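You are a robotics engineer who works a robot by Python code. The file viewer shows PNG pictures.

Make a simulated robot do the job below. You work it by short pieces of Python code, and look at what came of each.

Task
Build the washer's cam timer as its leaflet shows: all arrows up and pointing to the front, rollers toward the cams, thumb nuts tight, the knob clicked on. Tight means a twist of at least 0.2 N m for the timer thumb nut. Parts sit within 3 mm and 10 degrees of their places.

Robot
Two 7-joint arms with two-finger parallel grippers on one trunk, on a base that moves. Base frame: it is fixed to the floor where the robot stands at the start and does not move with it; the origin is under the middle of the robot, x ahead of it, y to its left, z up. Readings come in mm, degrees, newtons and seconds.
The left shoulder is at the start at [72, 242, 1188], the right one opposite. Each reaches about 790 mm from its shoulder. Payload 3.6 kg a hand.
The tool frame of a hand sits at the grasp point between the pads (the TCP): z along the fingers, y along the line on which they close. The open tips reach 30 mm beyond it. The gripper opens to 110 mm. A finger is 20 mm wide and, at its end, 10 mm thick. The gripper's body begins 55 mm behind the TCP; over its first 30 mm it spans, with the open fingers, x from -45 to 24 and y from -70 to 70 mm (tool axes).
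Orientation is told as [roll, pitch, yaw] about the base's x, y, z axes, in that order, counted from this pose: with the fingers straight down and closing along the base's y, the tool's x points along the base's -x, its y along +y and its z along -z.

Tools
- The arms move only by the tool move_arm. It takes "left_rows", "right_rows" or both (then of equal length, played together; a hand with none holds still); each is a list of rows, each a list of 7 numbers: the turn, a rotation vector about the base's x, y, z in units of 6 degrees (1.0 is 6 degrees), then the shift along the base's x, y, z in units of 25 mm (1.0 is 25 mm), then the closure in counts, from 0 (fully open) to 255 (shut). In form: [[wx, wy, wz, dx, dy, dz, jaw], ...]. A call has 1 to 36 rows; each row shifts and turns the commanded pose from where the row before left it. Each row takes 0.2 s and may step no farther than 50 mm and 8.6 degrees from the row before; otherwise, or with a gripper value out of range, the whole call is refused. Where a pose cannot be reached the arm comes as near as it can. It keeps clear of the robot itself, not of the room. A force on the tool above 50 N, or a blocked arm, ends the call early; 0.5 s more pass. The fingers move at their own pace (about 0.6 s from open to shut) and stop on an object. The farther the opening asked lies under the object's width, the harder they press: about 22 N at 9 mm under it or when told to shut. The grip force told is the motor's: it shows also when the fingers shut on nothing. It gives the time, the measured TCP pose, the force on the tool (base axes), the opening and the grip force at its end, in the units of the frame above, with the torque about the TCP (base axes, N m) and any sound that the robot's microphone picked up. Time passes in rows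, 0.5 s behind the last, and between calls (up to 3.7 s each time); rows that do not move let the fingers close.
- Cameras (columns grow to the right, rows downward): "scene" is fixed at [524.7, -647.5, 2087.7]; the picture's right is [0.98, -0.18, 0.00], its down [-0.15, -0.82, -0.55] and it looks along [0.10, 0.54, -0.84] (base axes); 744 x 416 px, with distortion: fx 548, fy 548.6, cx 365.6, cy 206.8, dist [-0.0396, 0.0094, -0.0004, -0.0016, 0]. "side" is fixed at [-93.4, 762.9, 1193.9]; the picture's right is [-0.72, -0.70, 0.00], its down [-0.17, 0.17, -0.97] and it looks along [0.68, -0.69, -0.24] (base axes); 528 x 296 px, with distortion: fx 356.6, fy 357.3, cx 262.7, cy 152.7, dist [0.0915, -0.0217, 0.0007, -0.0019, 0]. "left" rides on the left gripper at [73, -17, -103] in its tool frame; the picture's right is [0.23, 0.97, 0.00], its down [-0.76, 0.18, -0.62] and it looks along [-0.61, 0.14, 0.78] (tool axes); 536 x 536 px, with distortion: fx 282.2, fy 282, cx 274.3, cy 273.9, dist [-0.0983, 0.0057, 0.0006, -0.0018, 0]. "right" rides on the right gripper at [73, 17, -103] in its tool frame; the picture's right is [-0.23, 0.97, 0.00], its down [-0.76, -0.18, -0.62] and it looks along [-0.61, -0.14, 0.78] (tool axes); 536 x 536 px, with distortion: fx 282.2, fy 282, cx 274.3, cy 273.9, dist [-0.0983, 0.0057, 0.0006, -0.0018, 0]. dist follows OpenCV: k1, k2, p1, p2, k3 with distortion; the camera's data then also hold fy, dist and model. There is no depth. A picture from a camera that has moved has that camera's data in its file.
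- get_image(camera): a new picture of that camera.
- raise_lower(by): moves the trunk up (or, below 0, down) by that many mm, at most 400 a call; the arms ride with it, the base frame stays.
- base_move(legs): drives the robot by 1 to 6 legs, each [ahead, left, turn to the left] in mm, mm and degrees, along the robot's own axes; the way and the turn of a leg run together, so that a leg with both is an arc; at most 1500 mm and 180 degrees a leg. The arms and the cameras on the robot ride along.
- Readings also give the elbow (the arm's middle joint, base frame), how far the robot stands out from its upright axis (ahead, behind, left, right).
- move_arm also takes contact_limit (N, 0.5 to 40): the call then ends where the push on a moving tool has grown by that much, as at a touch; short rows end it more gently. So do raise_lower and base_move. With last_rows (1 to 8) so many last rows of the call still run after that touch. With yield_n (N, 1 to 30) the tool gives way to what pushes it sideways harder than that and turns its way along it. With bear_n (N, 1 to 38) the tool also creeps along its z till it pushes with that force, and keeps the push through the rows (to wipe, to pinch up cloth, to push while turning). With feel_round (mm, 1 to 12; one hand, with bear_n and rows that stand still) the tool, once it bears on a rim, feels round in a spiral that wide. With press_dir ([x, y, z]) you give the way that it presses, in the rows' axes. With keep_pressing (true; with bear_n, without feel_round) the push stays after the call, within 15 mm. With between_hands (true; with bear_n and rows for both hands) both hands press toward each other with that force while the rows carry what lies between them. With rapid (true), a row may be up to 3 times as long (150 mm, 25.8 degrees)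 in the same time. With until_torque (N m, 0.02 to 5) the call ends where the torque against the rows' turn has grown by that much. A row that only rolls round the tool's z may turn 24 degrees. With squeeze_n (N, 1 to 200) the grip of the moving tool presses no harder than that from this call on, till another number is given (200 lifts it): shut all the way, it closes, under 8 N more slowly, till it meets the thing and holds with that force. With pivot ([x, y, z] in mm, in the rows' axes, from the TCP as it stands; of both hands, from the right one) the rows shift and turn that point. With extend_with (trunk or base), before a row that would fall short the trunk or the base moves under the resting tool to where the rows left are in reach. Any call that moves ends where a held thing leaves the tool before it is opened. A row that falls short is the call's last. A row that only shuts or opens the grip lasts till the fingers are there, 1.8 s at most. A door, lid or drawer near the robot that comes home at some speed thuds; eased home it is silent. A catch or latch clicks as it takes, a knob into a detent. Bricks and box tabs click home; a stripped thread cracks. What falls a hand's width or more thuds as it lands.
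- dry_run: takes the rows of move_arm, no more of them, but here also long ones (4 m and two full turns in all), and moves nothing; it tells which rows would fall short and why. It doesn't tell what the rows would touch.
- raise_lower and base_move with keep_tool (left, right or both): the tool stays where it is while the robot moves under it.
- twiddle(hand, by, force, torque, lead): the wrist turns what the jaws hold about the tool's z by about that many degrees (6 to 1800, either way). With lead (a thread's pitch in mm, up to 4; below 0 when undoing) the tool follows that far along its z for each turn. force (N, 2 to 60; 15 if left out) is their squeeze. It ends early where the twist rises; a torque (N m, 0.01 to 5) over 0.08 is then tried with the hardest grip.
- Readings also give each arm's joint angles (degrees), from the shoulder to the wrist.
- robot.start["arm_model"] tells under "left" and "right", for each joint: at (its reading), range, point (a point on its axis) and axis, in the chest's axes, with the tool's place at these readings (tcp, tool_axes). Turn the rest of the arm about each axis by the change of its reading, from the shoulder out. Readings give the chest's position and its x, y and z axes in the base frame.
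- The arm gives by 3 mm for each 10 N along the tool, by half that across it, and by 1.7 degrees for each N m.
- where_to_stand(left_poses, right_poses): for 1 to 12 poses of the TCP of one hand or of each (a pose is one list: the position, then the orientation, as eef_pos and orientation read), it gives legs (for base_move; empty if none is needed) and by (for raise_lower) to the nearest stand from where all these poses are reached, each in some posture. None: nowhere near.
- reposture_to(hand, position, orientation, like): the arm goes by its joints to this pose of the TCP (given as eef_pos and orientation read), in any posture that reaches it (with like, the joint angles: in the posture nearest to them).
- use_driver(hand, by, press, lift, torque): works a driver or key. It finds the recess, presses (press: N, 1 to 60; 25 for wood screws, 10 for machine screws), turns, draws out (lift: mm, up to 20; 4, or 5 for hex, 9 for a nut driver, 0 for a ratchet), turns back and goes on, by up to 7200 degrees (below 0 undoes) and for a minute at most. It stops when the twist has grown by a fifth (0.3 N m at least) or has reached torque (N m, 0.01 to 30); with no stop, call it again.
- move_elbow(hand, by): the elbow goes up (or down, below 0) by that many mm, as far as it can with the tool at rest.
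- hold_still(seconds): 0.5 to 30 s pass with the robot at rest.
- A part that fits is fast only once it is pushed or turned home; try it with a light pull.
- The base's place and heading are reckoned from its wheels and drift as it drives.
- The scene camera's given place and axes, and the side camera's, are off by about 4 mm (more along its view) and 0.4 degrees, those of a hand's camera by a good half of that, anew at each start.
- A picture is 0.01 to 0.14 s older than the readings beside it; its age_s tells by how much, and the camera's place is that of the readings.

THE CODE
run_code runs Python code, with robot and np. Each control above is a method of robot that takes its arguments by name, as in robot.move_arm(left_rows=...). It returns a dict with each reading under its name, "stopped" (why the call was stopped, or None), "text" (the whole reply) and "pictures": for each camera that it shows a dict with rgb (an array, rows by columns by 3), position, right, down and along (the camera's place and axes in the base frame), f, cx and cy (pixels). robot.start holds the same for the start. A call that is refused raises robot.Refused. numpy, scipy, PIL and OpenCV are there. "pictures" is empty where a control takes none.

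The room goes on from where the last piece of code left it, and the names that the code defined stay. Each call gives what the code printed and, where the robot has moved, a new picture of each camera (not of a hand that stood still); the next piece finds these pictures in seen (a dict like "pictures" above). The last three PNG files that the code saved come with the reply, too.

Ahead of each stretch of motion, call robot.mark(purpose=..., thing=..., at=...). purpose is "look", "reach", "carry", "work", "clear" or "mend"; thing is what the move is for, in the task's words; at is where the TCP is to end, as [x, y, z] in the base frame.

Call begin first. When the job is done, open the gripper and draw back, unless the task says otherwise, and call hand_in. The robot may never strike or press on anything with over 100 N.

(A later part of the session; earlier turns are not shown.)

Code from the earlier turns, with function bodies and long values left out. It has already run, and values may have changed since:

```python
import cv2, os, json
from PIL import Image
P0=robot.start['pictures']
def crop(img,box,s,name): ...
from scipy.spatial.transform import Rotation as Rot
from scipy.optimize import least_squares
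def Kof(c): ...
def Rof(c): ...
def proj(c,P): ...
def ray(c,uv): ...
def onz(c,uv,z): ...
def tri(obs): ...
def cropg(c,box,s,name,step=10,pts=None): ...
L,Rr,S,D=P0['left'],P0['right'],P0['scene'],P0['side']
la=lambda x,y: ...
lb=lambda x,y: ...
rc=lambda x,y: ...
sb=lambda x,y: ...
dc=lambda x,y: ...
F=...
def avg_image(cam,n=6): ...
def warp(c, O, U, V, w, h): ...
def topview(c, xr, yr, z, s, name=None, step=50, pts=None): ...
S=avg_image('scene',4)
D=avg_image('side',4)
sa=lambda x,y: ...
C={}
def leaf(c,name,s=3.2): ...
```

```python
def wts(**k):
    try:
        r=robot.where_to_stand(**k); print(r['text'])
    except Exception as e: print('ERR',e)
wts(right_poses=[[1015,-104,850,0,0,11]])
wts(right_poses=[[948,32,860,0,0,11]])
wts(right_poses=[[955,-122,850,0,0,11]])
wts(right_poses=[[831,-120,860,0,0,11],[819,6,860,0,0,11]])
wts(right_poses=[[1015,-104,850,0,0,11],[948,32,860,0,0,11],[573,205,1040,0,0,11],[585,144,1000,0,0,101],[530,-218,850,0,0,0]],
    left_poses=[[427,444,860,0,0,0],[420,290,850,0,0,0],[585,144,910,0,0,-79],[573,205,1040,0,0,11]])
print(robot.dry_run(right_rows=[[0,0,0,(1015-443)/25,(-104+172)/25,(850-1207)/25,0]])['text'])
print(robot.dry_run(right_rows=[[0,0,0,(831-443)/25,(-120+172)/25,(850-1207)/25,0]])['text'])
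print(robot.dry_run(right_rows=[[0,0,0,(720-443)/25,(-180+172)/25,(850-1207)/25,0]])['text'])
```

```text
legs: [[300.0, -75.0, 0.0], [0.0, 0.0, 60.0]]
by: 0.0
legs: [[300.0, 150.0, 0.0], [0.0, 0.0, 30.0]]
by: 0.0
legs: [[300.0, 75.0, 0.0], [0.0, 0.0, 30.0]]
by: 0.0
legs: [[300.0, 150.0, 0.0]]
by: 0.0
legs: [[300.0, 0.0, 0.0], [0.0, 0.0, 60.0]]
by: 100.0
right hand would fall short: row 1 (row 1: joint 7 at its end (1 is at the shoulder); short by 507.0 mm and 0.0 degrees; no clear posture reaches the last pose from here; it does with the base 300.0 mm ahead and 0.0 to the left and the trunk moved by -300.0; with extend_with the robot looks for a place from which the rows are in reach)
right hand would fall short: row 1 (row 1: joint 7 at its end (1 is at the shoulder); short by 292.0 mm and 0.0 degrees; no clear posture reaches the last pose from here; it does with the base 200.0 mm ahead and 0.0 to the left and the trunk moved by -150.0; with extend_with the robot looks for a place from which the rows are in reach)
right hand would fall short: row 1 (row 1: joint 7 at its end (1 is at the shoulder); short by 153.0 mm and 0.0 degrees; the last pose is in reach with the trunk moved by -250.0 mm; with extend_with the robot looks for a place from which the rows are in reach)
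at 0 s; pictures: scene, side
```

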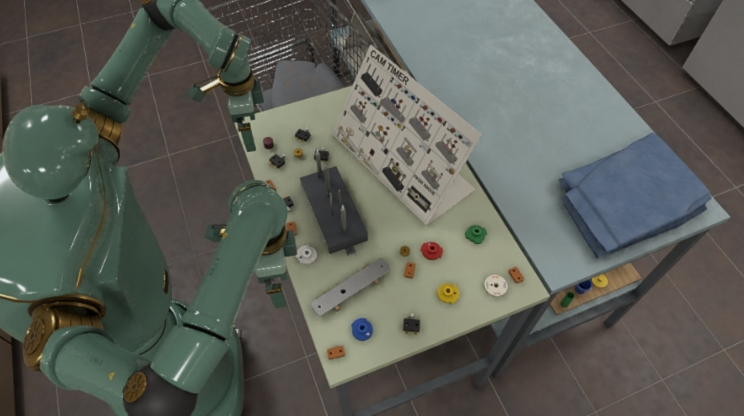

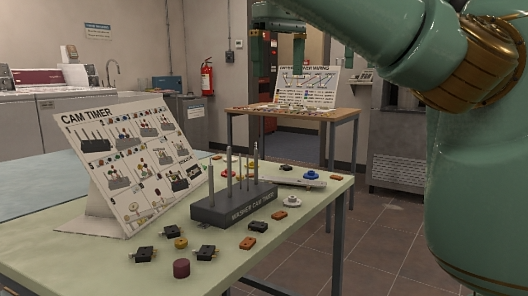

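```python
cropg(D,(230,0,528,296),4,'a.png')
cropg(S,(0,0,340,416),3,'b.png',step=20)
for uv in [(425,200),(424,230),(426,260),(430,290),(430,150)]:
    d=ray(D,uv)[0]; p=D['position']
    t=-(p[:2]@d[:2])/(d[:2]@d[:2]); q=p+t*d; print(uv,q.round(0),np.hypot(*q[:2]).round(0))
for z in (0,150,300):
    print(z,onz(S,(243,360),z).round(0),onz(S,(243,380),z).round(0), onz(P0['left'],(255,8),z).round(0))
print(onz(P0['left'],(160,93),0),onz(P0['left'],(360,96),0),onz(P0['right'],(259,110),0))
```

```text
(425, 200) [149.  51. 927.] 157.0
(424, 230) [146.  49. 863.] 154.0
(426, 260) [138.  44. 798.] 144.0
(430, 290) [126.  38. 732.] 132.0
(430, 150) [ 150.   51. 1029.] 159.0
0 [178.  92.   0.] [173.  14.   0.] [179.  81.   0.]
150 [203.  39. 150.] [199. -33. 150.] [197.  93. 150.]
300 [228. -15. 300.] [224. -81. 300.] [216. 105. 300.]
[ 537.38816054 -241.27426896    0.        ] [366.27929052 551.89525788   0.        ] [ 521.06139934 -253.76520934    0.        ]
at 0 s; pictures: a.png, b.png
```

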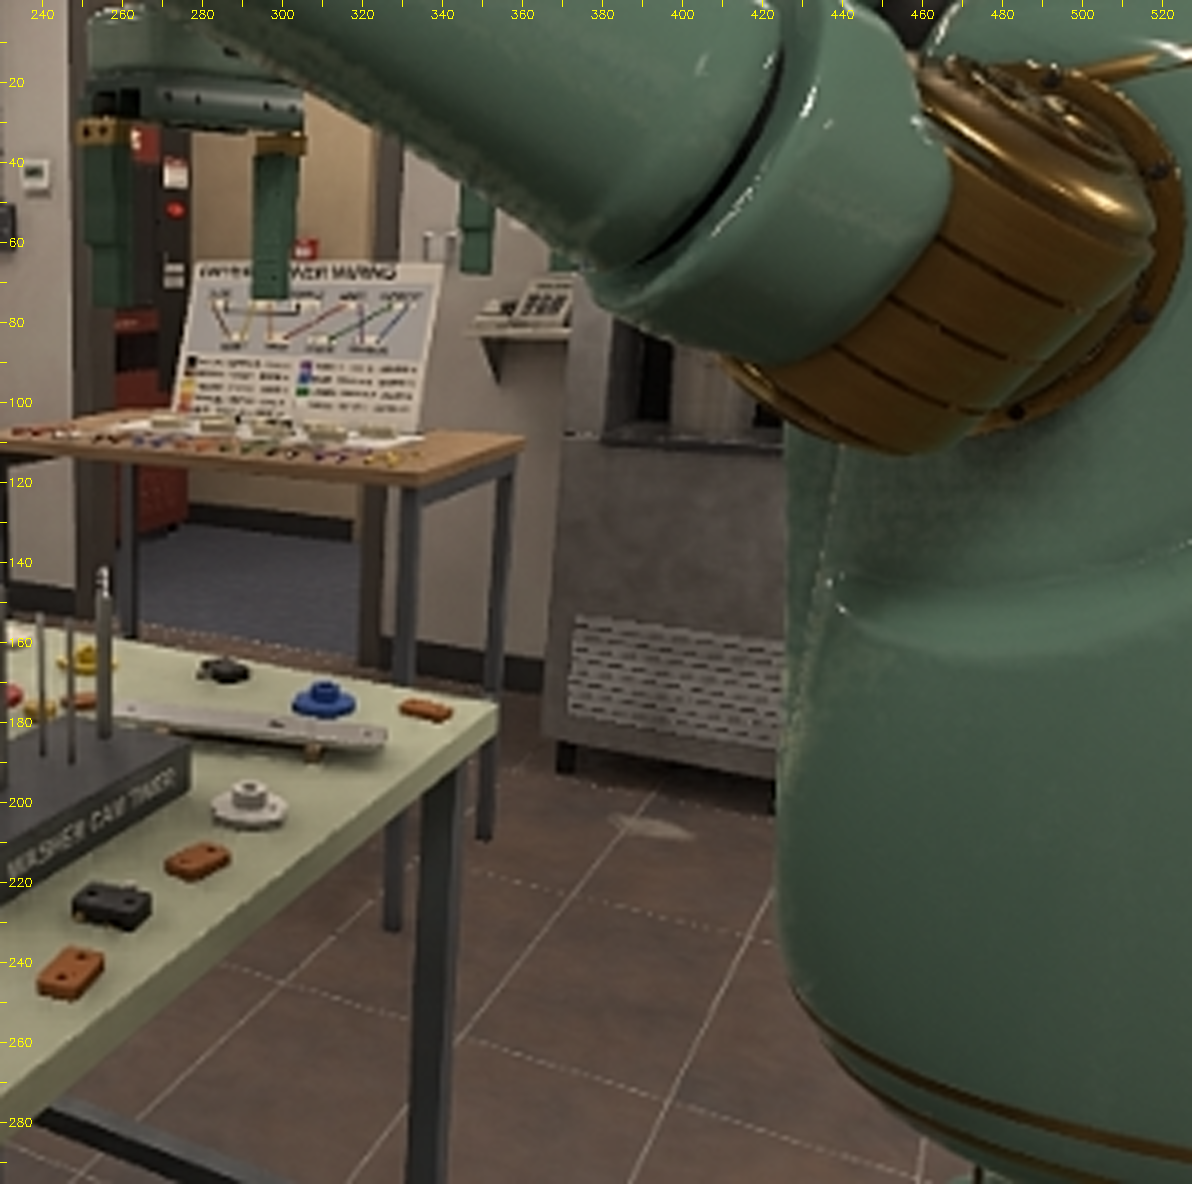

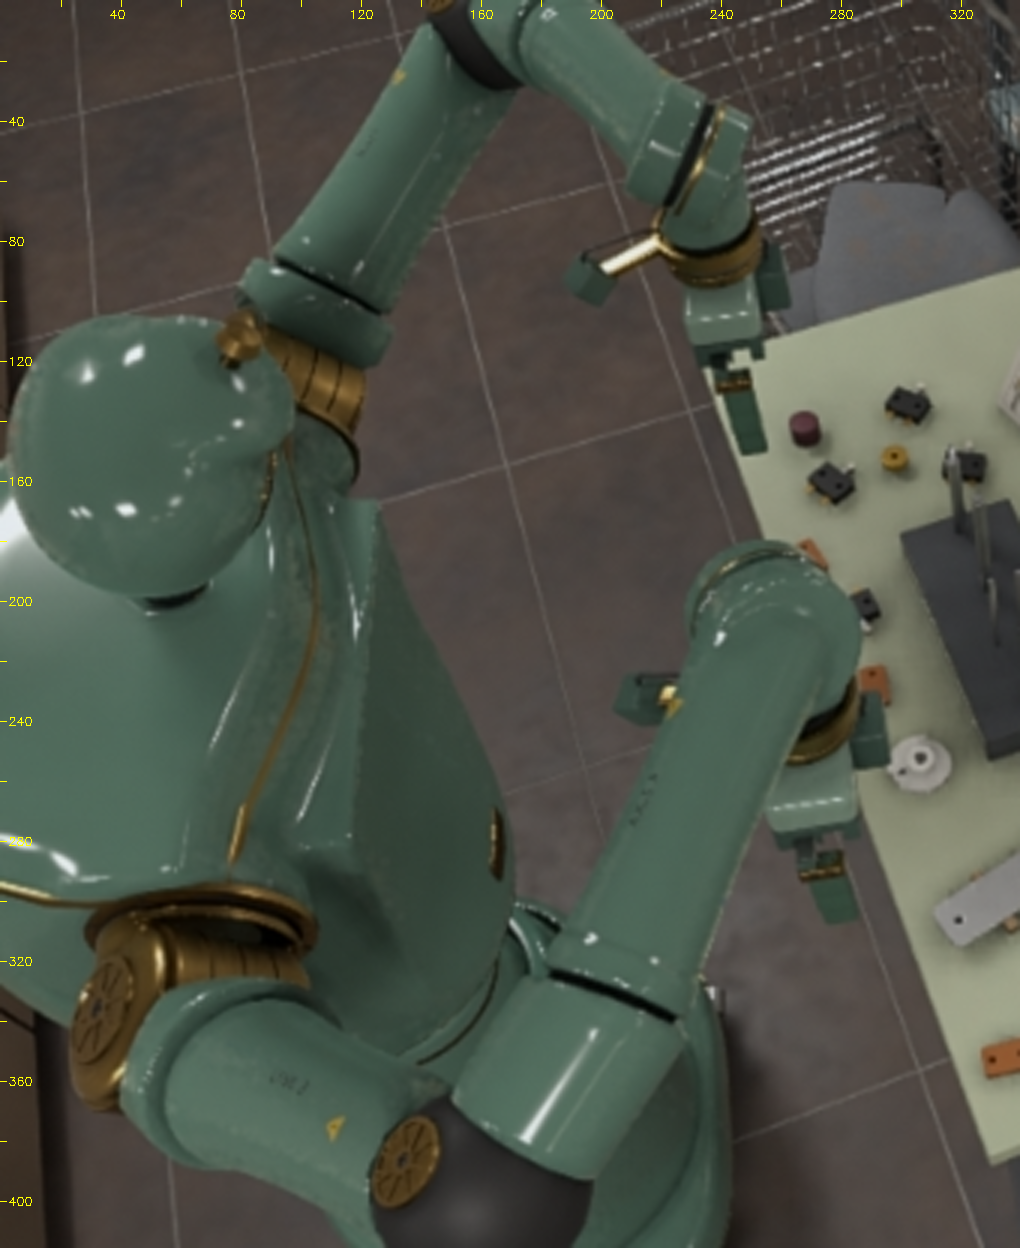

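```python
AM=robot.start['arm_model']
R0=np.array([[-1,0,0],[0,1,0],[0,0,-1.]])
def Rtool(o): return Rot.from_euler('xyz',o,degrees=True).as_matrix()@R0
def rotm(a,t):
    a=np.asarray(a,float);a=a/np.linalg.norm(a);K=np.array([[0,-a[2],a[1]],[a[2],0,-a[0]],[-a[1],a[0],0]])
    return np.eye(3)+np.sin(t)*K+(1-np.cos(t))*K@K
def fk(h,q,full=False):
    m=AM[h];R=np.eye(3);p=np.zeros(3);pts=[];axs=[]
    for i in range(7):
        a=np.array(m['axis'][i]);pt=np.array(m['point'][i])
        pts.append(R@pt+p);axs.append(R@a)
        Ri=rotm(a,np.radians(q[i]-m['at'][i]));p=R@(pt-Ri@pt)+p;R=R@Ri
    T=R@np.array(m['tcp'])+p;Rt=R@np.array(m['tool_axes']).T
    return (T,Rt,np.array(pts),np.array(axs)) if full else (T,Rt)
st=robot.start
CH=(np.array(st['chest position']),np.array(st['chest axes']).T)
for h in ('left','right'):
    T,Rt=fk(h,st[h+'_joint angles']);print(h,CH[0]+CH[1]@T,st[h+'_eef_pos'],(CH[1]@Rt).round(2))
def ik(h,pos,ori,q0,ch,it=60,center=0.0):
    p=ch[1].T@(np.array(pos,float)-ch[0]);Rd=ch[1].T@Rtool(ori)
    q=np.array(q0,float);rg=np.array(AM[h]['range'])
    for k in range(it):
        T,Rt,pts,axs=fk(h,q,True)
        e=np.r_[(p-T)/300,Rot.from_matrix(Rd@Rt.T).as_rotvec()]
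        if np.linalg.norm(e)<1e-4: break
        J=np.vstack([np.cross(axs,T-pts).T/300,axs.T])
        dq=J.T@np.linalg.solve(J@J.T+1e-3*np.eye(6),e)
        n=np.abs(dq).max()
        if n>0.3:dq*=0.3/n
        q=np.clip(q+np.degrees(dq),rg[:,0]+2,rg[:,1]-2)
    return q,np.linalg.norm(e[:3])*300,np.degrees(np.linalg.norm(e[3:]))
parts={'S1':(530,-218),'S2':(460,142),'S3':(420,290),'S4':(750,-42),'S5':(1015,-104),'W1':(452,226),'W2':(721,-186),'W3':(447,372),'W4':(578,368),'W5':(533,458),
'blue':(601,-174),'red':(819,6),'white':(493,52),'green':(948,32),'yellow':(831,-120),'dial':(955,-122),'plate':(595,-57),'nutR':(749,16),'nutL':(510,391),'knob':(427,444),'shaft':(573,205),'rods':(585,144),'postR':(597,87),'postL':(560,271)}
def standinfo(x,y,hd,dz=0):
    c,s=np.cos(np.radians(hd)),np.sin(np.radians(hd))
    n=np.array([np.cos(np.radians(11)),np.sin(np.radians(11))])
    print('stand',x,y,hd,'edge dist',round(float((np.array([504,-297])-[x,y])@n)),'leg',round(np.hypot(525-x,-255-y)))
    out=[]
    for k,v in parts.items():
        r=np.array(v)-[x,y];a=r@[c,s];l=r@[-s,c]
        z=(1010 if k in('shaft','rods','postR','postL') else 852)+190-1188-dz
        out.append('%s(%d,%d) L%d R%d'%(k,a,l,np.linalg.norm([a-72,l-242,z]),np.linalg.norm([a-72,l+242,z])))
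    print('; '.join(out))
standinfo(250,-70,45);standinfo(255,-100,50);standinfo(230,0,30);standinfo(200,100,11)
```

```text
left [ 411.83013334  203.50426006 1197.23619315] [413.1, 203.8, 1196.3] [[-1. -0. -0.]
 [-0.  1. -0.]
 [ 0. -0. -1.]]
right [ 441.93586001 -172.06297921 1207.01837451] [442.7, -171.7, 1206.6] [[-1. -0.  0.]
 [-0.  1. -0.]
 [-0. -0. -1.]]
stand 250 -70 45 edge dist 206 leg 331
S1(93,-302) L564 R159; S2(298,1) L361 R363; S3(374,134) L352 R504; S4(373,-333) L666 R347; S5(516,-564) L932 R568; W1(352,66) L361 R441; W2(251,-415) L696 R288; W3(451,173) L412 R581; W4(541,77) L518 R586; W5(573,173) L526 R667; blue(174,-321) L591 R195; red(456,-348) L719 R424; white(258,-85) L404 R283; green(565,-421) L839 R545; yellow(375,-446) L766 R393; dial(461,-535) L881 R509; plate(253,-234) L530 R232; nutR(413,-292) L650 R374; nutL(509,142) L472 R600; knob(488,238) L441 R652; shaft(422,-33) L446 R408; rods(388,-85) L455 R352; postR(356,-134) L471 R304; postL(460,21) L446 R469
stand 255 -100 50 edge dist 207 leg 311
S1(86,-286) L548 R153; S2(317,-1) L375 R373; S3(404,124) L382 R515; S4(362,-341) L668 R340; S5(485,-584) L935 R556; W1(376,58) L384 R452; W2(233,-412) L689 R276; W3(484,156) L446 R592; W4(566,53) L548 R593; W5(606,145) L562 R675; blue(165,-312) L581 R187; red(443,-363) L725 R417; white(269,-84) L408 R291; green(546,-446) L848 R536; yellow(354,-454) L765 R382; dial(433,-550) L882 R496; plate(251,-232) L528 R231; nutR(406,-303) L656 R370; nutL(540,120) L505 R609; knob(527,217) L478 R663; shaft(438,-47) L466 R414; rods(399,-95) L470 R358; postR(363,-141) L481 R308; postL(480,4) L472 R477
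stand 230 0 30 edge dist 212 leg 390
S1(150,-338) L604 R192; S2(270,7) L339 R350; S3(309,156) L291 R486; S4(429,-296) L662 R389; S5(627,-482) L924 R623; W1(305,84) L316 R427; W2(332,-406) L713 R340; W3(373,213) L336 R565; W4(485,144) L449 R584; W5(491,245) L444 R659; blue(234,-336) L618 R237; red(513,-289) L705 R467; white(253,-86) L402 R280; green(637,-331) L818 R591; yellow(460,-404) L768 R445; dial(566,-468) L877 R563; plate(287,-231) L540 R260; nutR(457,-245) L638 R412; nutL(437,198) L396 R591; knob(392,286) L355 R634; shaft(399,6) L403 R411; rods(379,-52) L426 R361; postR(361,-108) L454 R319; postL(421,69) L389 R468
stand 200 100 11 edge dist 223 leg 481
S1(263,-375) L662 R274; S2(263,-8) L347 R335; S3(252,144) L251 R450; S4(512,-244) L672 R464; S5(761,-355) L923 R713; W1(271,75) L297 R402; W2(456,-380) L745 R434; W3(294,219) L266 R532; W4(422,190) L382 R575; W5(395,287) L357 R637; blue(341,-345) L662 R323; red(589,-210) L702 R538; white(278,-103) L427 R288; green(721,-209) L804 R666; yellow(577,-336) L781 R534; dial(698,-361) L882 R654; plate(357,-229) L570 R321; nutR(522,-187) L639 R477; nutL(359,226) L323 R568; knob(288,294) L266 R596; shaft(386,31) L378 R416; rods(386,-30) L416 R379; postR(387,-88) L456 R350; postL(386,99) L345 R463
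at 0 s; pictures: none, as the robot has not moved
```

```python
def chest_at(x,y,hd):
    Rz=rotm([0,0,1],np.radians(hd)); return (np.array([x,y,0])+Rz@CH[0],Rz@CH[1])
def ikpath(h,q,p0,y0,p1,y1,ch,n=12):
    for t in np.linspace(0,1,n+1)[1:]:
        q,ep,er=ik(h,np.array(p0)*(1-t)+np.array(p1)*t,[0,0,y0*(1-t)+y1*t],q,ch,it=25)
    return q,ep,er
def survey(stand,items):
    ch=chest_at(*stand)
    for h,k,z in items:
        q=np.array(st[h+'_joint angles']);T,_=fk(h,q);p0=ch[0]+ch[1]@T
        q,ep,er=ikpath(h,q,p0,stand[2],[*parts[k],z],stand[2]+(0 if h=='left' else 40),ch)
        y=stand[2]+(0 if h=='left' else 40)
        el=ch[0]+ch[1]@fk(h,q,True)[2][3]
        print(h,k,z,'yaw',y,q.round(0),round(ep,1),round(er,1),'elbow',el.round(0))
A=(200,70,16)
standinfo(*A)
survey(A,[('left','W1',852),('left','W3',852),('left','S3',852),('left','S2',852),('left','rods',1010),('left','rods',910),
 ('right','S1',852),('right','blue',852),('right','W2',852),('right','red',852),('right','white',852),('right','shaft',1040),('right','shaft',940),('right','rods',1010),('right','rods',910)])
B=(250,-70,45)
survey(B,[('left','W4',852),('left','W5',852),('left','nutL',852),('left','knob',852),('left','rods',1010),('left','shaft',1040),('left','postL',1020),
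 ('right','S4',852),('right','S5',852),('right','green',852),('right','yellow',852),('right','dial',852),('right','plate',852),('right','plate',1000),('right','shaft',1040),('right','rods',1010),('right','postR',1020)])
```

```text
stand 200 70 16 edge dist 228 leg 460
S1(237,-367) L648 R254; S2(269,-2) L346 R343; S3(272,150) L263 R464; S4(497,-259) L673 R450; S5(735,-391) L929 R695; W1(285,80) L304 R413; W2(430,-389) L740 R414; W3(320,222) L289 R546; W4(445,182) L405 R583; W5(427,281) L385 R648; blue(318,-345) L653 R304; red(577,-232) L708 R526; white(276,-98) L422 R289; green(708,-242) L813 R653; yellow(554,-356) L782 R516; dial(672,-392) L886 R636; plate(344,-230) L565 R309; nutR(512,-203) L643 R466; nutL(386,223) L347 R580; knob(321,296) L294 R611; shaft(395,26) L388 R421; rods(390,-34) L422 R380; postR(386,-93) L459 R348; postL(401,93) L361 R470
left W1 852 yaw 16 [  87.   25. -113.  131.   91.  -91.  138.] 0.0 0.0 elbow [ 448.  504. 1121.]
left W3 852 yaw 16 [  84.   57. -108.  134.   89.  -89.  108.] 0.0 0.0 elbow [ 310.  611. 1132.]
left S3 852 yaw 16 [  85.   41. -113.  139.   86.  -93.  132.] 0.0 0.0 elbow [ 384.  567. 1117.]
left S2 852 yaw 16 [  90.    7. -113.  121.   95.  -88.  145.] 0.0 0.0 elbow [ 496.  415. 1130.]
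left rods 1010 yaw 16 [ 110.    7. -100.  102.  129.  -95.  122.] 0.0 0.0 elbow [ 495.  415. 1248.]
left rods 910 yaw 16 [  96.    6. -104.  100.  113.  -91.  122.] 0.0 0.0 elbow [ 502.  412. 1171.]
right S1 852 yaw 56 [  69.   95. -102.  141. -143.   75. -170.] 0.1 17.7 elbow [ 419. -445. 1183.]
right blue 852 yaw 56 [ 120.   75. -145.  131. -130.   69. -170.] 22.8 10.0 elbow [ 514. -400. 1203.]
right W2 852 yaw 56 [ 121.   59. -145.  104. -101.   57. -170.] 35.1 28.0 elbow [ 570. -345. 1233.]
right red 852 yaw 56 [ 102.   26. -129.   70.  -90.   67. -170.] 0.3 31.5 elbow [ 647. -174. 1190.]
right white 852 yaw 56 [  92.   26. -119.  134. -142.   86. -131.] 0.0 0.0 elbow [ 644. -173. 1143.]
right shaft 1040 yaw 56 [ 113.    9.  -97.  102. -107.   99. -159.] 0.0 0.0 elbow [ 633.  -76. 1263.]
right shaft 940 yaw 56 [ 102.    7. -104.  102. -116.   90. -153.] 0.0 0.0 elbow [ 640.  -68. 1201.]
right rods 1010 yaw 56 [ 110.   20. -100.  113. -111.   96. -157.] 0.0 0.0 elbow [ 643. -136. 1246.]
right rods 910 yaw 56 [  99.   18. -108.  111. -121.   87. -152.] 0.0 0.0 elbow [ 648. -125. 1186.]
left W4 852 yaw 45 [ 85.  16. -97.  72. 108. -91.  85.] 0.0 0.0 elbow [ 300.  404. 1115.]
left W5 852 yaw 45 [ 84.  26. -94.  69. 108. -91.  72.] 0.0 0.0 elbow [ 254.  430. 1115.]
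left nutL 852 yaw 45 [ 85.  29. -98.  88. 105. -90.  87.] 0.0 0.0 elbow [ 235.  439. 1120.]
left knob 852 yaw 45 [ 84.  45. -97.  97. 104. -88.  80.] 0.0 0.0 elbow [ 151.  458. 1127.]
left rods 1010 yaw 45 [ 110.   -2. -100.   93.  130.  -95.  122.] 0.0 0.0 elbow [ 375.  337. 1248.]
left shaft 1040 yaw 45 [113.   7. -98.  95. 134. -99. 117.] 0.0 0.0 elbow [ 339.  373. 1261.]
left postL 1020 yaw 45 [ 108.   16.  -98.   95.  130. -101.  110.] 0.0 0.0 elbow [ 306.  406. 1237.]
right S4 852 yaw 85 [ 120.   61. -145.  121. -118.   60. -170.] 24.0 8.2 elbow [ 774. -264. 1227.]
right S5 852 yaw 85 [  96.   56. -124.   50.  -87.   73. -170.] 1.0 81.7 elbow [ 782. -227. 1165.]
right green 852 yaw 85 [ 100.   44. -127.   62.  -89.   70. -170.] 0.5 58.0 elbow [ 784. -164. 1179.]
right yellow 852 yaw 85 [ 126.   78. -145.  109. -111.   67. -170.] 43.9 39.8 elbow [ 744. -345. 1206.]
right dial 852 yaw 85 [ 113.   65. -142.   76.  -89.   64. -170.] 0.5 64.8 elbow [ 772. -279. 1203.]
right plate 852 yaw 85 [  94.   60. -128.  142. -151.   83. -151.] 25.9 3.9 elbow [ 777. -252. 1157.]
right plate 1000 yaw 85 [ 117.   71. -109.  142. -120.  101. -166.] 81.3 15.0 elbow [ 762. -305. 1221.]
right shaft 1040 yaw 85 [ 113.   19.  -99.  105. -108.   99. -166.] 0.0 0.0 elbow [ 733.  -34. 1263.]
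right rods 1010 yaw 85 [ 111.   29. -102.  120. -112.   96. -160.] 0.0 0.0 elbow [ 760.  -82. 1247.]
right postR 1020 yaw 85 [ 114.   40. -102.  130. -112.   97. -161.] 0.0 0.0 elbow [ 774. -138. 1252.]
at 0 s; pictures: none, as the robot has not moved
```

```python
robot.mark(purpose='reach',thing='cam timer parts on the table',at=[521,380,1196])
r=robot.base_move(legs=[[188,44,16]])
print(r['text']); last=r
```

```text
time: 3.0
left_eef_pos: [518.2, 378.3, 1196.6]
left_orientation: [0.0, 0.0, 16.2]
left_ft_force: [-0.5, -0.1, 0.7]
left_moment: [-0.01, -0.01, 0.02]
left_width: 110.1
left_grasp_force: 0.1
left_joint angles: [134.9, 45.8, -98.1, 109.1, 162.7, -122.9, 106.6]
left_elbow: [308.5, 574.1, 1326.1]
right_eef_pos: [652.5, 27.6, 1206.1]
right_orientation: [-0.1, 0.2, 16.2]
right_ft_force: [1.0, -0.2, 0.3]
right_moment: [0.0, -0.04, -0.05]
right_width: 110.3
right_grasp_force: 0.1
right_joint angles: [134.4, 37.8, -99.1, 100.0, -101.7, 121.9, -159.9]
right_elbow: [566.5, -245.1, 1339.7]
trunk travel left (down, up): [-304.0, 459.0]
robot x, y, heading: [178.0, 70.3, 16.2]
stands out: [498.0, 314.0, 512.0, 478.0]
chest position: [229.5, 85.1, 1189.5]
chest axes: [[0.9506, 0.2749, -0.1443], [-0.2778, 0.9607, 0.0001], [0.1386, 0.04, 0.9895]]
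at 3 s; pictures: scene, right, left, side
```

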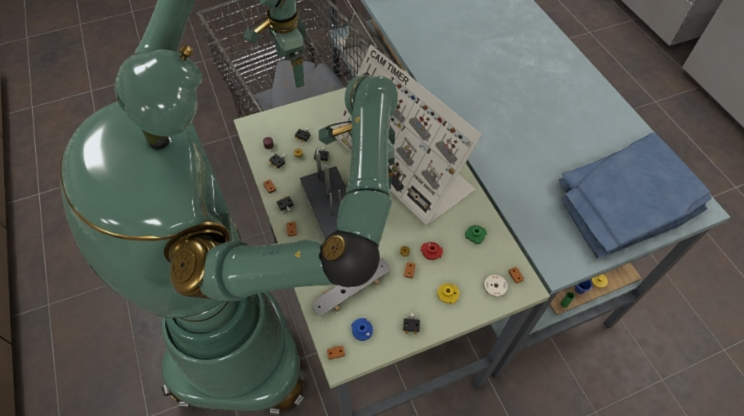

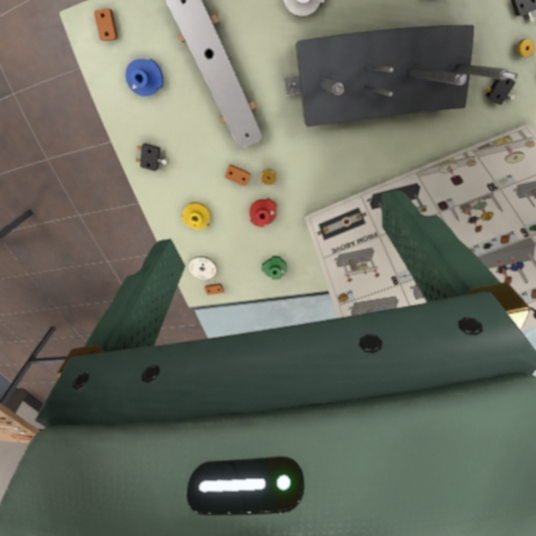

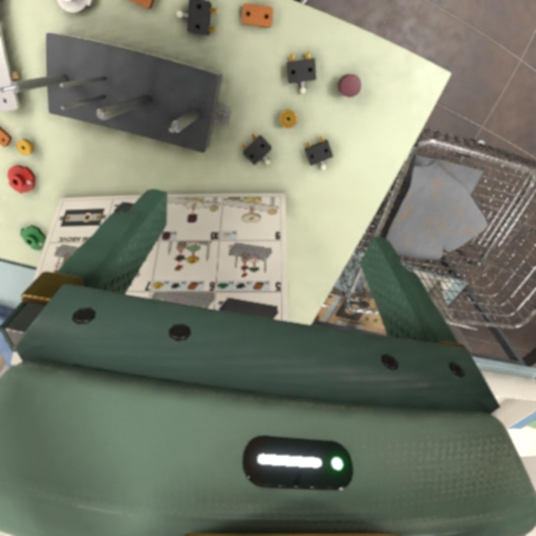

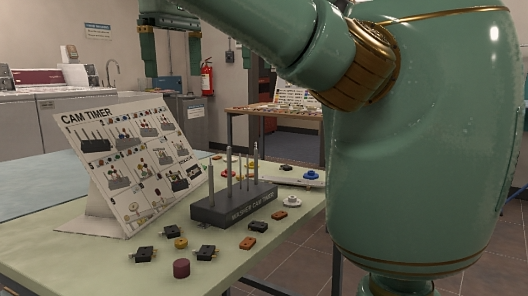

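```python
SN={}
def snap(h,name,n=4):
    c=avg_image(h,n); c['tcp']=np.array(last[h+'_eef_pos']); c['ori']=np.array(last[h+'_orientation']); c['h']=h; c['w']=last[h+'_width']
    SN[name]=c; return c
rr=robot.get_image(camera='left'); print(rr.keys(), rr['text'])
L1=snap('left','L1');R1=snap('right','R1')
for c in (L1,R1,P0['left'],P0['right']):
    if 'tcp' not in c: 
        h='left' if c is P0['left'] else 'right'; c['tcp']=np.array(st[h+'_eef_pos']);c['ori']=np.array(st[h+'_orientation']);c['h']=h
    Rt=Rtool(c['ori']); print((Rt.T@(c['position']-c['tcp'])).round(2),(Rof(c)@Rt).round(4).tolist())
cropg(L1,(30,0,380,190),4,'a.png')
cropg(R1,(270,0,536,150),5,'b.png')
cropg(R1,(70,0,320,310),4,'c.png')
```

```text
dict_keys(['stopped', 'text', 'taken', 'pictures']) taken
[  71.26  -14.81 -102.6 ] [[0.227, 0.9739, 0.0003], [-0.7621, 0.1778, -0.6225], [-0.6063, 0.1411, 0.7826]]
[  73.69   16.23 -101.47] [[-0.228, 0.9737, -0.0024], [-0.7599, -0.1794, -0.6247], [-0.6087, -0.1406, 0.7808]]
[  73.03  -16.09 -102.03] [[0.2266, 0.974, 0.0018], [-0.7622, 0.1785, -0.6223], [-0.6064, 0.1396, 0.7828]]
[  72.45   16.47 -102.13] [[-0.225, 0.9744, -0.0003], [-0.7639, -0.1766, -0.6207], [-0.6049, -0.1394, 0.784]]
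at 3 s; pictures: a.png, b.png, c.png
```

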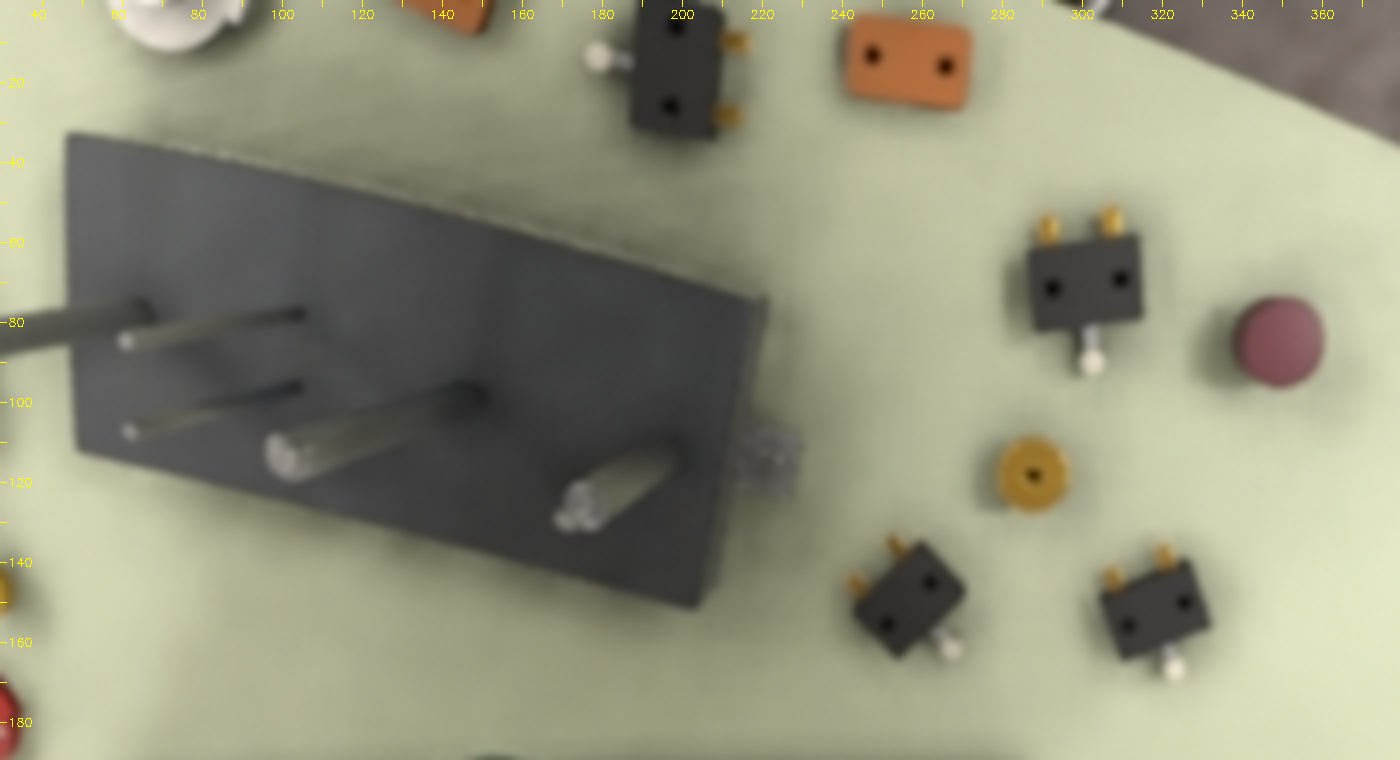

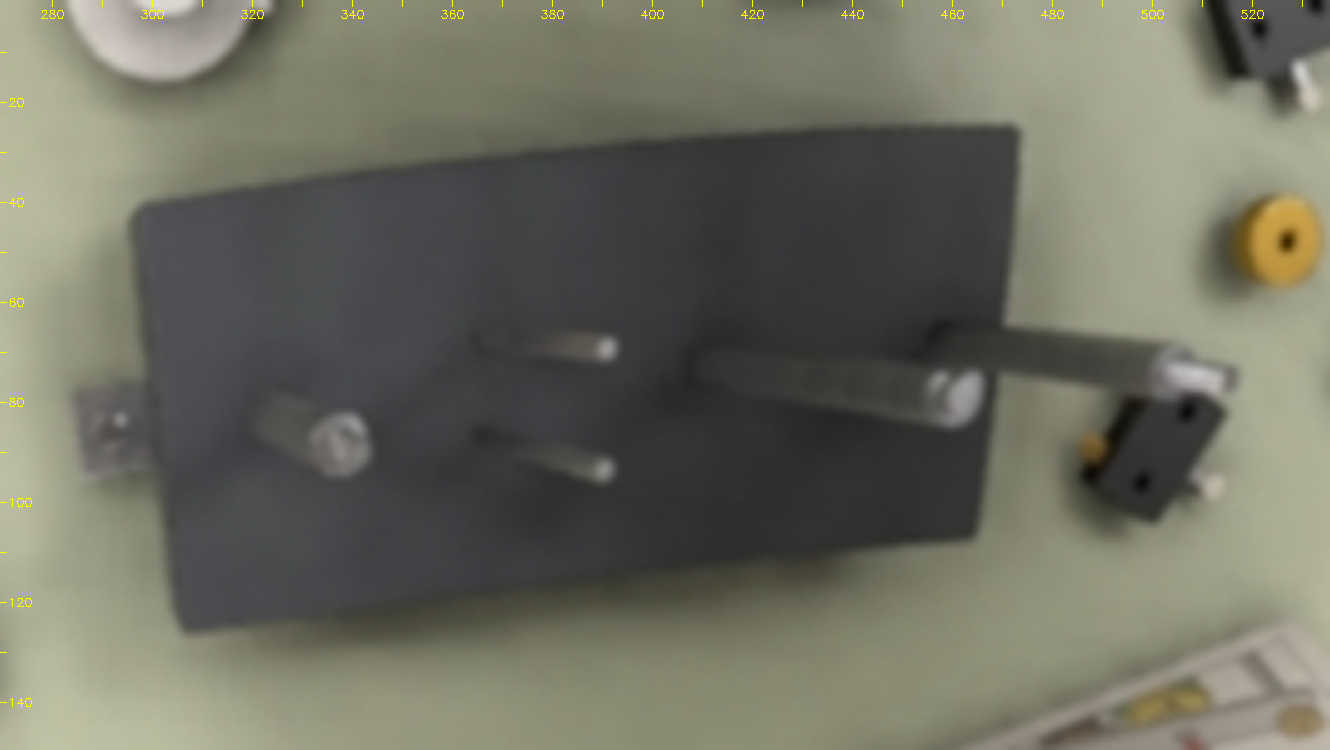

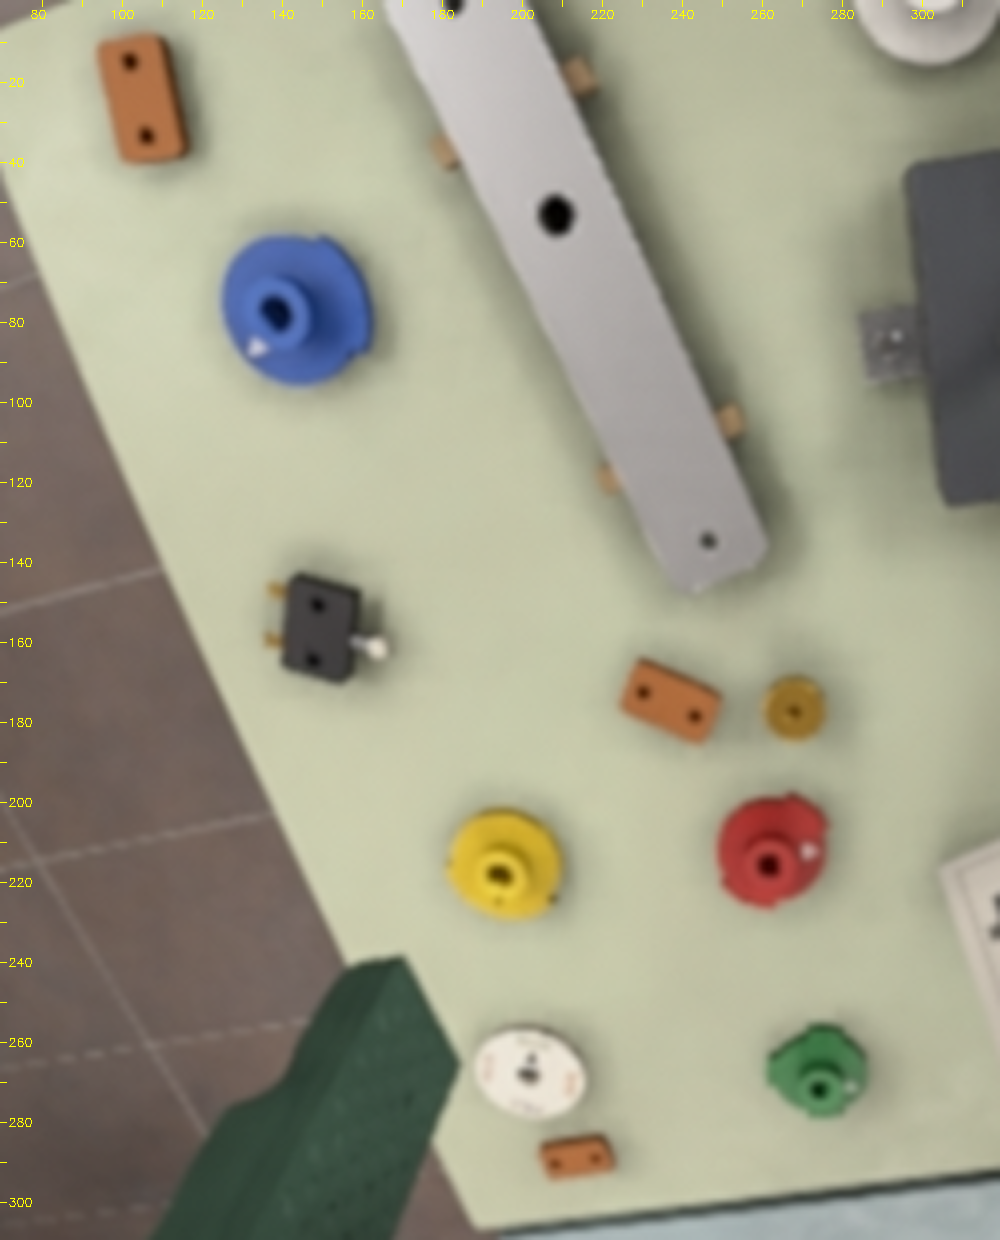

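```python
print(r['pictures'].keys())
for h in ('left','right'):
    for nm,c in (('move',r['pictures'].get(h)),('seen',seen.get(h)),('get',robot.get_image(camera=h)['pictures'][h]),('get',robot.get_image(camera=h)['pictures'][h])):
        if c is None: continue
        Rt=Rtool(last[h+'_orientation'])
        print(h,nm,c['position'],c['right'],c['along'],(Rt.T@(c['position']-np.array(last[h+'_eef_pos']))).round(2),c['age_s'])
print(rr['taken'])
print([m for m in dir(robot) if not m.startswith('_')])
```

```text
dict_keys([])
left seen [ 453.9  344.2 1299.2] [-4.897e-01  8.719e-01 -3.000e-04] [ 0.5429  0.3046 -0.7826] [  71.26  -14.81 -102.6 ] 0.026
left get [ 453.9  344.2 1299.2] [-4.897e-01  8.719e-01 -3.000e-04] [ 0.5429  0.3046 -0.7826] [  71.26  -14.81 -102.6 ] 0.026
left get [ 453.9  344.2 1299.2] [-4.897e-01  8.719e-01 -3.000e-04] [ 0.5429  0.3046 -0.7826] [  71.26  -14.81 -102.6 ] 0.026
right seen [ 577.5   22.9 1307.8] [-5.270e-02  9.986e-01 -1.000e-04] [ 0.6215  0.0327 -0.7827] [  73.69   16.23 -101.47] 0.057
right get [ 577.5   22.9 1307.8] [-5.270e-02  9.986e-01 -1.000e-04] [ 0.6215  0.0327 -0.7827] [  73.69   16.23 -101.47] 0.057
right get [ 577.5   22.9 1307.8] [-5.270e-02  9.986e-01 -1.000e-04] [ 0.6215  0.0327 -0.7827] [  73.69   16.23 -101.47] 0.057

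['Refused', 'start']
at 3 s; pictures: none, as the robot has not moved
```

```python
def snap(h,name):
    c=dict(robot.get_image(camera=h)['pictures'][h]); c['tcp']=np.array(last[h+'_eef_pos']); c['ori']=np.array(last[h+'_orientation']); c['h']=h; c['w']=last[h+'_width']
    c['q']=np.array(last[h+'_joint angles']); c['chest']=(np.array(last['chest position']),np.array(last['chest axes']).T)
    SN[name]=c; return c
L1=snap('left','L1');R1=snap('right','R1')
def blob(c,uv,rad=4,sign=-1,ch=None):
    g=c['rgb'].astype(float); g=g.mean(2) if ch is None else g[...,ch]
    u,v=uv
    for it in range(3):
        x0,y0=int(round(u))-rad-1,int(round(v))-rad-1
        xs,ys=np.meshgrid(np.arange(x0,x0+2*rad+3),np.arange(y0,y0+2*rad+3))
        m=((xs-u)**2+(ys-v)**2<=rad*rad)&(xs>=0)&(ys>=0)&(xs<g.shape[1])&(ys<g.shape[0])
        x=xs[m];y=ys[m];z=g[y,x]
        def f(p): return p[3]+p[5]*(x-u)+p[6]*(y-v)+p[4]*np.exp(-(((x-p[0])**2+(y-p[1])**2)/(2*p[2]**2))**1.3)-z
        s=least_squares(f,[u,v,rad/2.5,np.median(z),sign*np.ptp(z),0,0],loss='soft_l1',f_scale=3).x
        u,v=s[:2]
    return np.array([u,v])
ca=lambda x,y:(x/4-.5+30,y/4-.5)
cb=lambda x,y:(x/5-.5+270,y/5-.5)
cc=lambda x,y:(x/4-.5+70,y/4-.5)
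OBS={}
def add(name,pt,uv,rad=None,sign=-1):
    c=SN[name]
    p=blob(c,uv,rad,sign) if rad else np.array(uv,float)
    if np.linalg.norm(p-uv)>2.5: print('far',name,pt,uv,p)
    OBS[(name,pt)]=p; return p
for pt,uv,rad,sg in [('rodF',ca(126,340),3,1),('rodB',ca(130,431),3,1),('W4a',ca(887,624),4,-1),('W4b',ca(930,582),4,-1),('W5a',ca(1128,625),4,-1),('W5b',ca(1185,602),4,-1),
  ('W3a',ca(1053,288),4,-1),('W3b',ca(1121,278),4,-1),('S3a',ca(873,55),4,-1),('S3b',ca(946,66),4,-1),('W1a',ca(677,27),4,-1),('W1b',ca(671,106),4,-1),('nutL',ca(1033,475),4,-1)]:
    add('L1',pt,uv,rad,sg)
for pt,uv,rad,sg in [('rodF',cb(607,348),3,1),('rodB',cb(604,469),3,1),('W4a',cb(1142,482),3,-1),('W4b',cb(1188,412),3,-1),('W3a',cb(1260,29),3,-1),('nutL',cb(1287,241),4,-1),
  ('S1a',cc(130,61),4,-1),('S1b',cc(146,135),4,-1),('W2a',cc(318,605),3,-1),('W2b',cc(313,660),3,-1),('S4a',cc(643,692),3,-1),('S4b',cc(695,716),3,-1),('plm',cc(556,215),7,-1),('plb',cc(709,541),4,-1),('blue',cc(276,312),6,-1),('red',cc(769,865),5,-1),('nutR',cc(794,711),3,-1)]:
    add('R1',pt,uv,rad,sg)
add('L1','shaft',ca(284,458));add('R1','shaft',cb(957,398));add('L1','postL',ca(567,518));add('R1','postL',cb(1226,378))
for pt in ('rodF','rodB','W4a','W4b','W3a','nutL','shaft','postL'):
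    p,e=tri([(SN[n],OBS[(n,pt)]) for n in ('L1','R1')]);print(pt,p.round(1),e)
for (n,pt),uv in OBS.items():
    if pt[0] in 'WS': print(n,pt,onz(SN[n],uv,831 if pt[0]=='W' else 826).round(1))
cropg(L1,(50,70,210,150),8,'a.png',pts=[OBS[k] for k in OBS if k[0]=='L1'])
cropg(R1,(370,50,530,110),8,'b.png',pts=[OBS[k] for k in OBS if k[0]=='R1'])
leaf(L1,'c.png')
```

```text
far L1 rodF (61.0, 84.5) [184.19877176 180.6178767 ]
far R1 W4b (507.1, 81.9) [551.63435698   0.88803653]
rodF [617.7 245.3 837.7] [array([-17.5, -44.4]), array([27.5, 39.3])]
rodB [596.5 151.4 959.6] [array([-0.1, -0.8]), array([0.1, 0.8])]
W4a [582.  374.2 833.7] [array([ 0.1, -1. ]), array([0.1, 1. ])]
W4b [493.9 345.5 967.3] [array([ -5.6, -43.1]), array([15.9, 35.4])]
W3a [448.3 371.1 832.7] [array([ 0.2, -1.4]), array([0.2, 1.3])]
nutL [504.9 396.6 836.1] [array([ 0.2, -1.2]), array([0.1, 1.1])]
shaft [572.  209.3 991.5] [array([-0.1, -0.8]), array([0.1, 0.8])]
postL [556.6 277.5 980.3] [array([ 0. , -1.2]), array([0.1, 1.1])]
L1 W4a [584.2 375.  831. ]
L1 W4b [561.4 382.4 831. ]
L1 W5a [536.7 459.7 831. ]
L1 W5b [517.4 474.4 831. ]
L1 W3a [450.  371.9 831. ]
L1 W3b [435.5 390.9 831. ]
L1 S3a [418.3 284.9 826. ]
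L1 S3b [409.6 307.4 826. ]
L1 W1a [440.5 225.4 831. ]
L1 W1b [462.8 233.  831. ]
R1 W4a [580.7 375.4 831. ]
R1 W4b [417.5 428.1 831. ]
R1 W3a [446.1 371.7 831. ]
R1 S1a [ 516.8 -216.7  826. ]
R1 S1b [ 540.8 -214.7  826. ]
R1 W2a [ 707.4 -176.9  831. ]
R1 W2b [ 730.9 -183.6  831. ]
R1 S4a [742.1 -43.9 826. ]
R1 S4b [751.6 -21.8 826. ]
at 3 s; pictures: a.png, b.png, c.png
```

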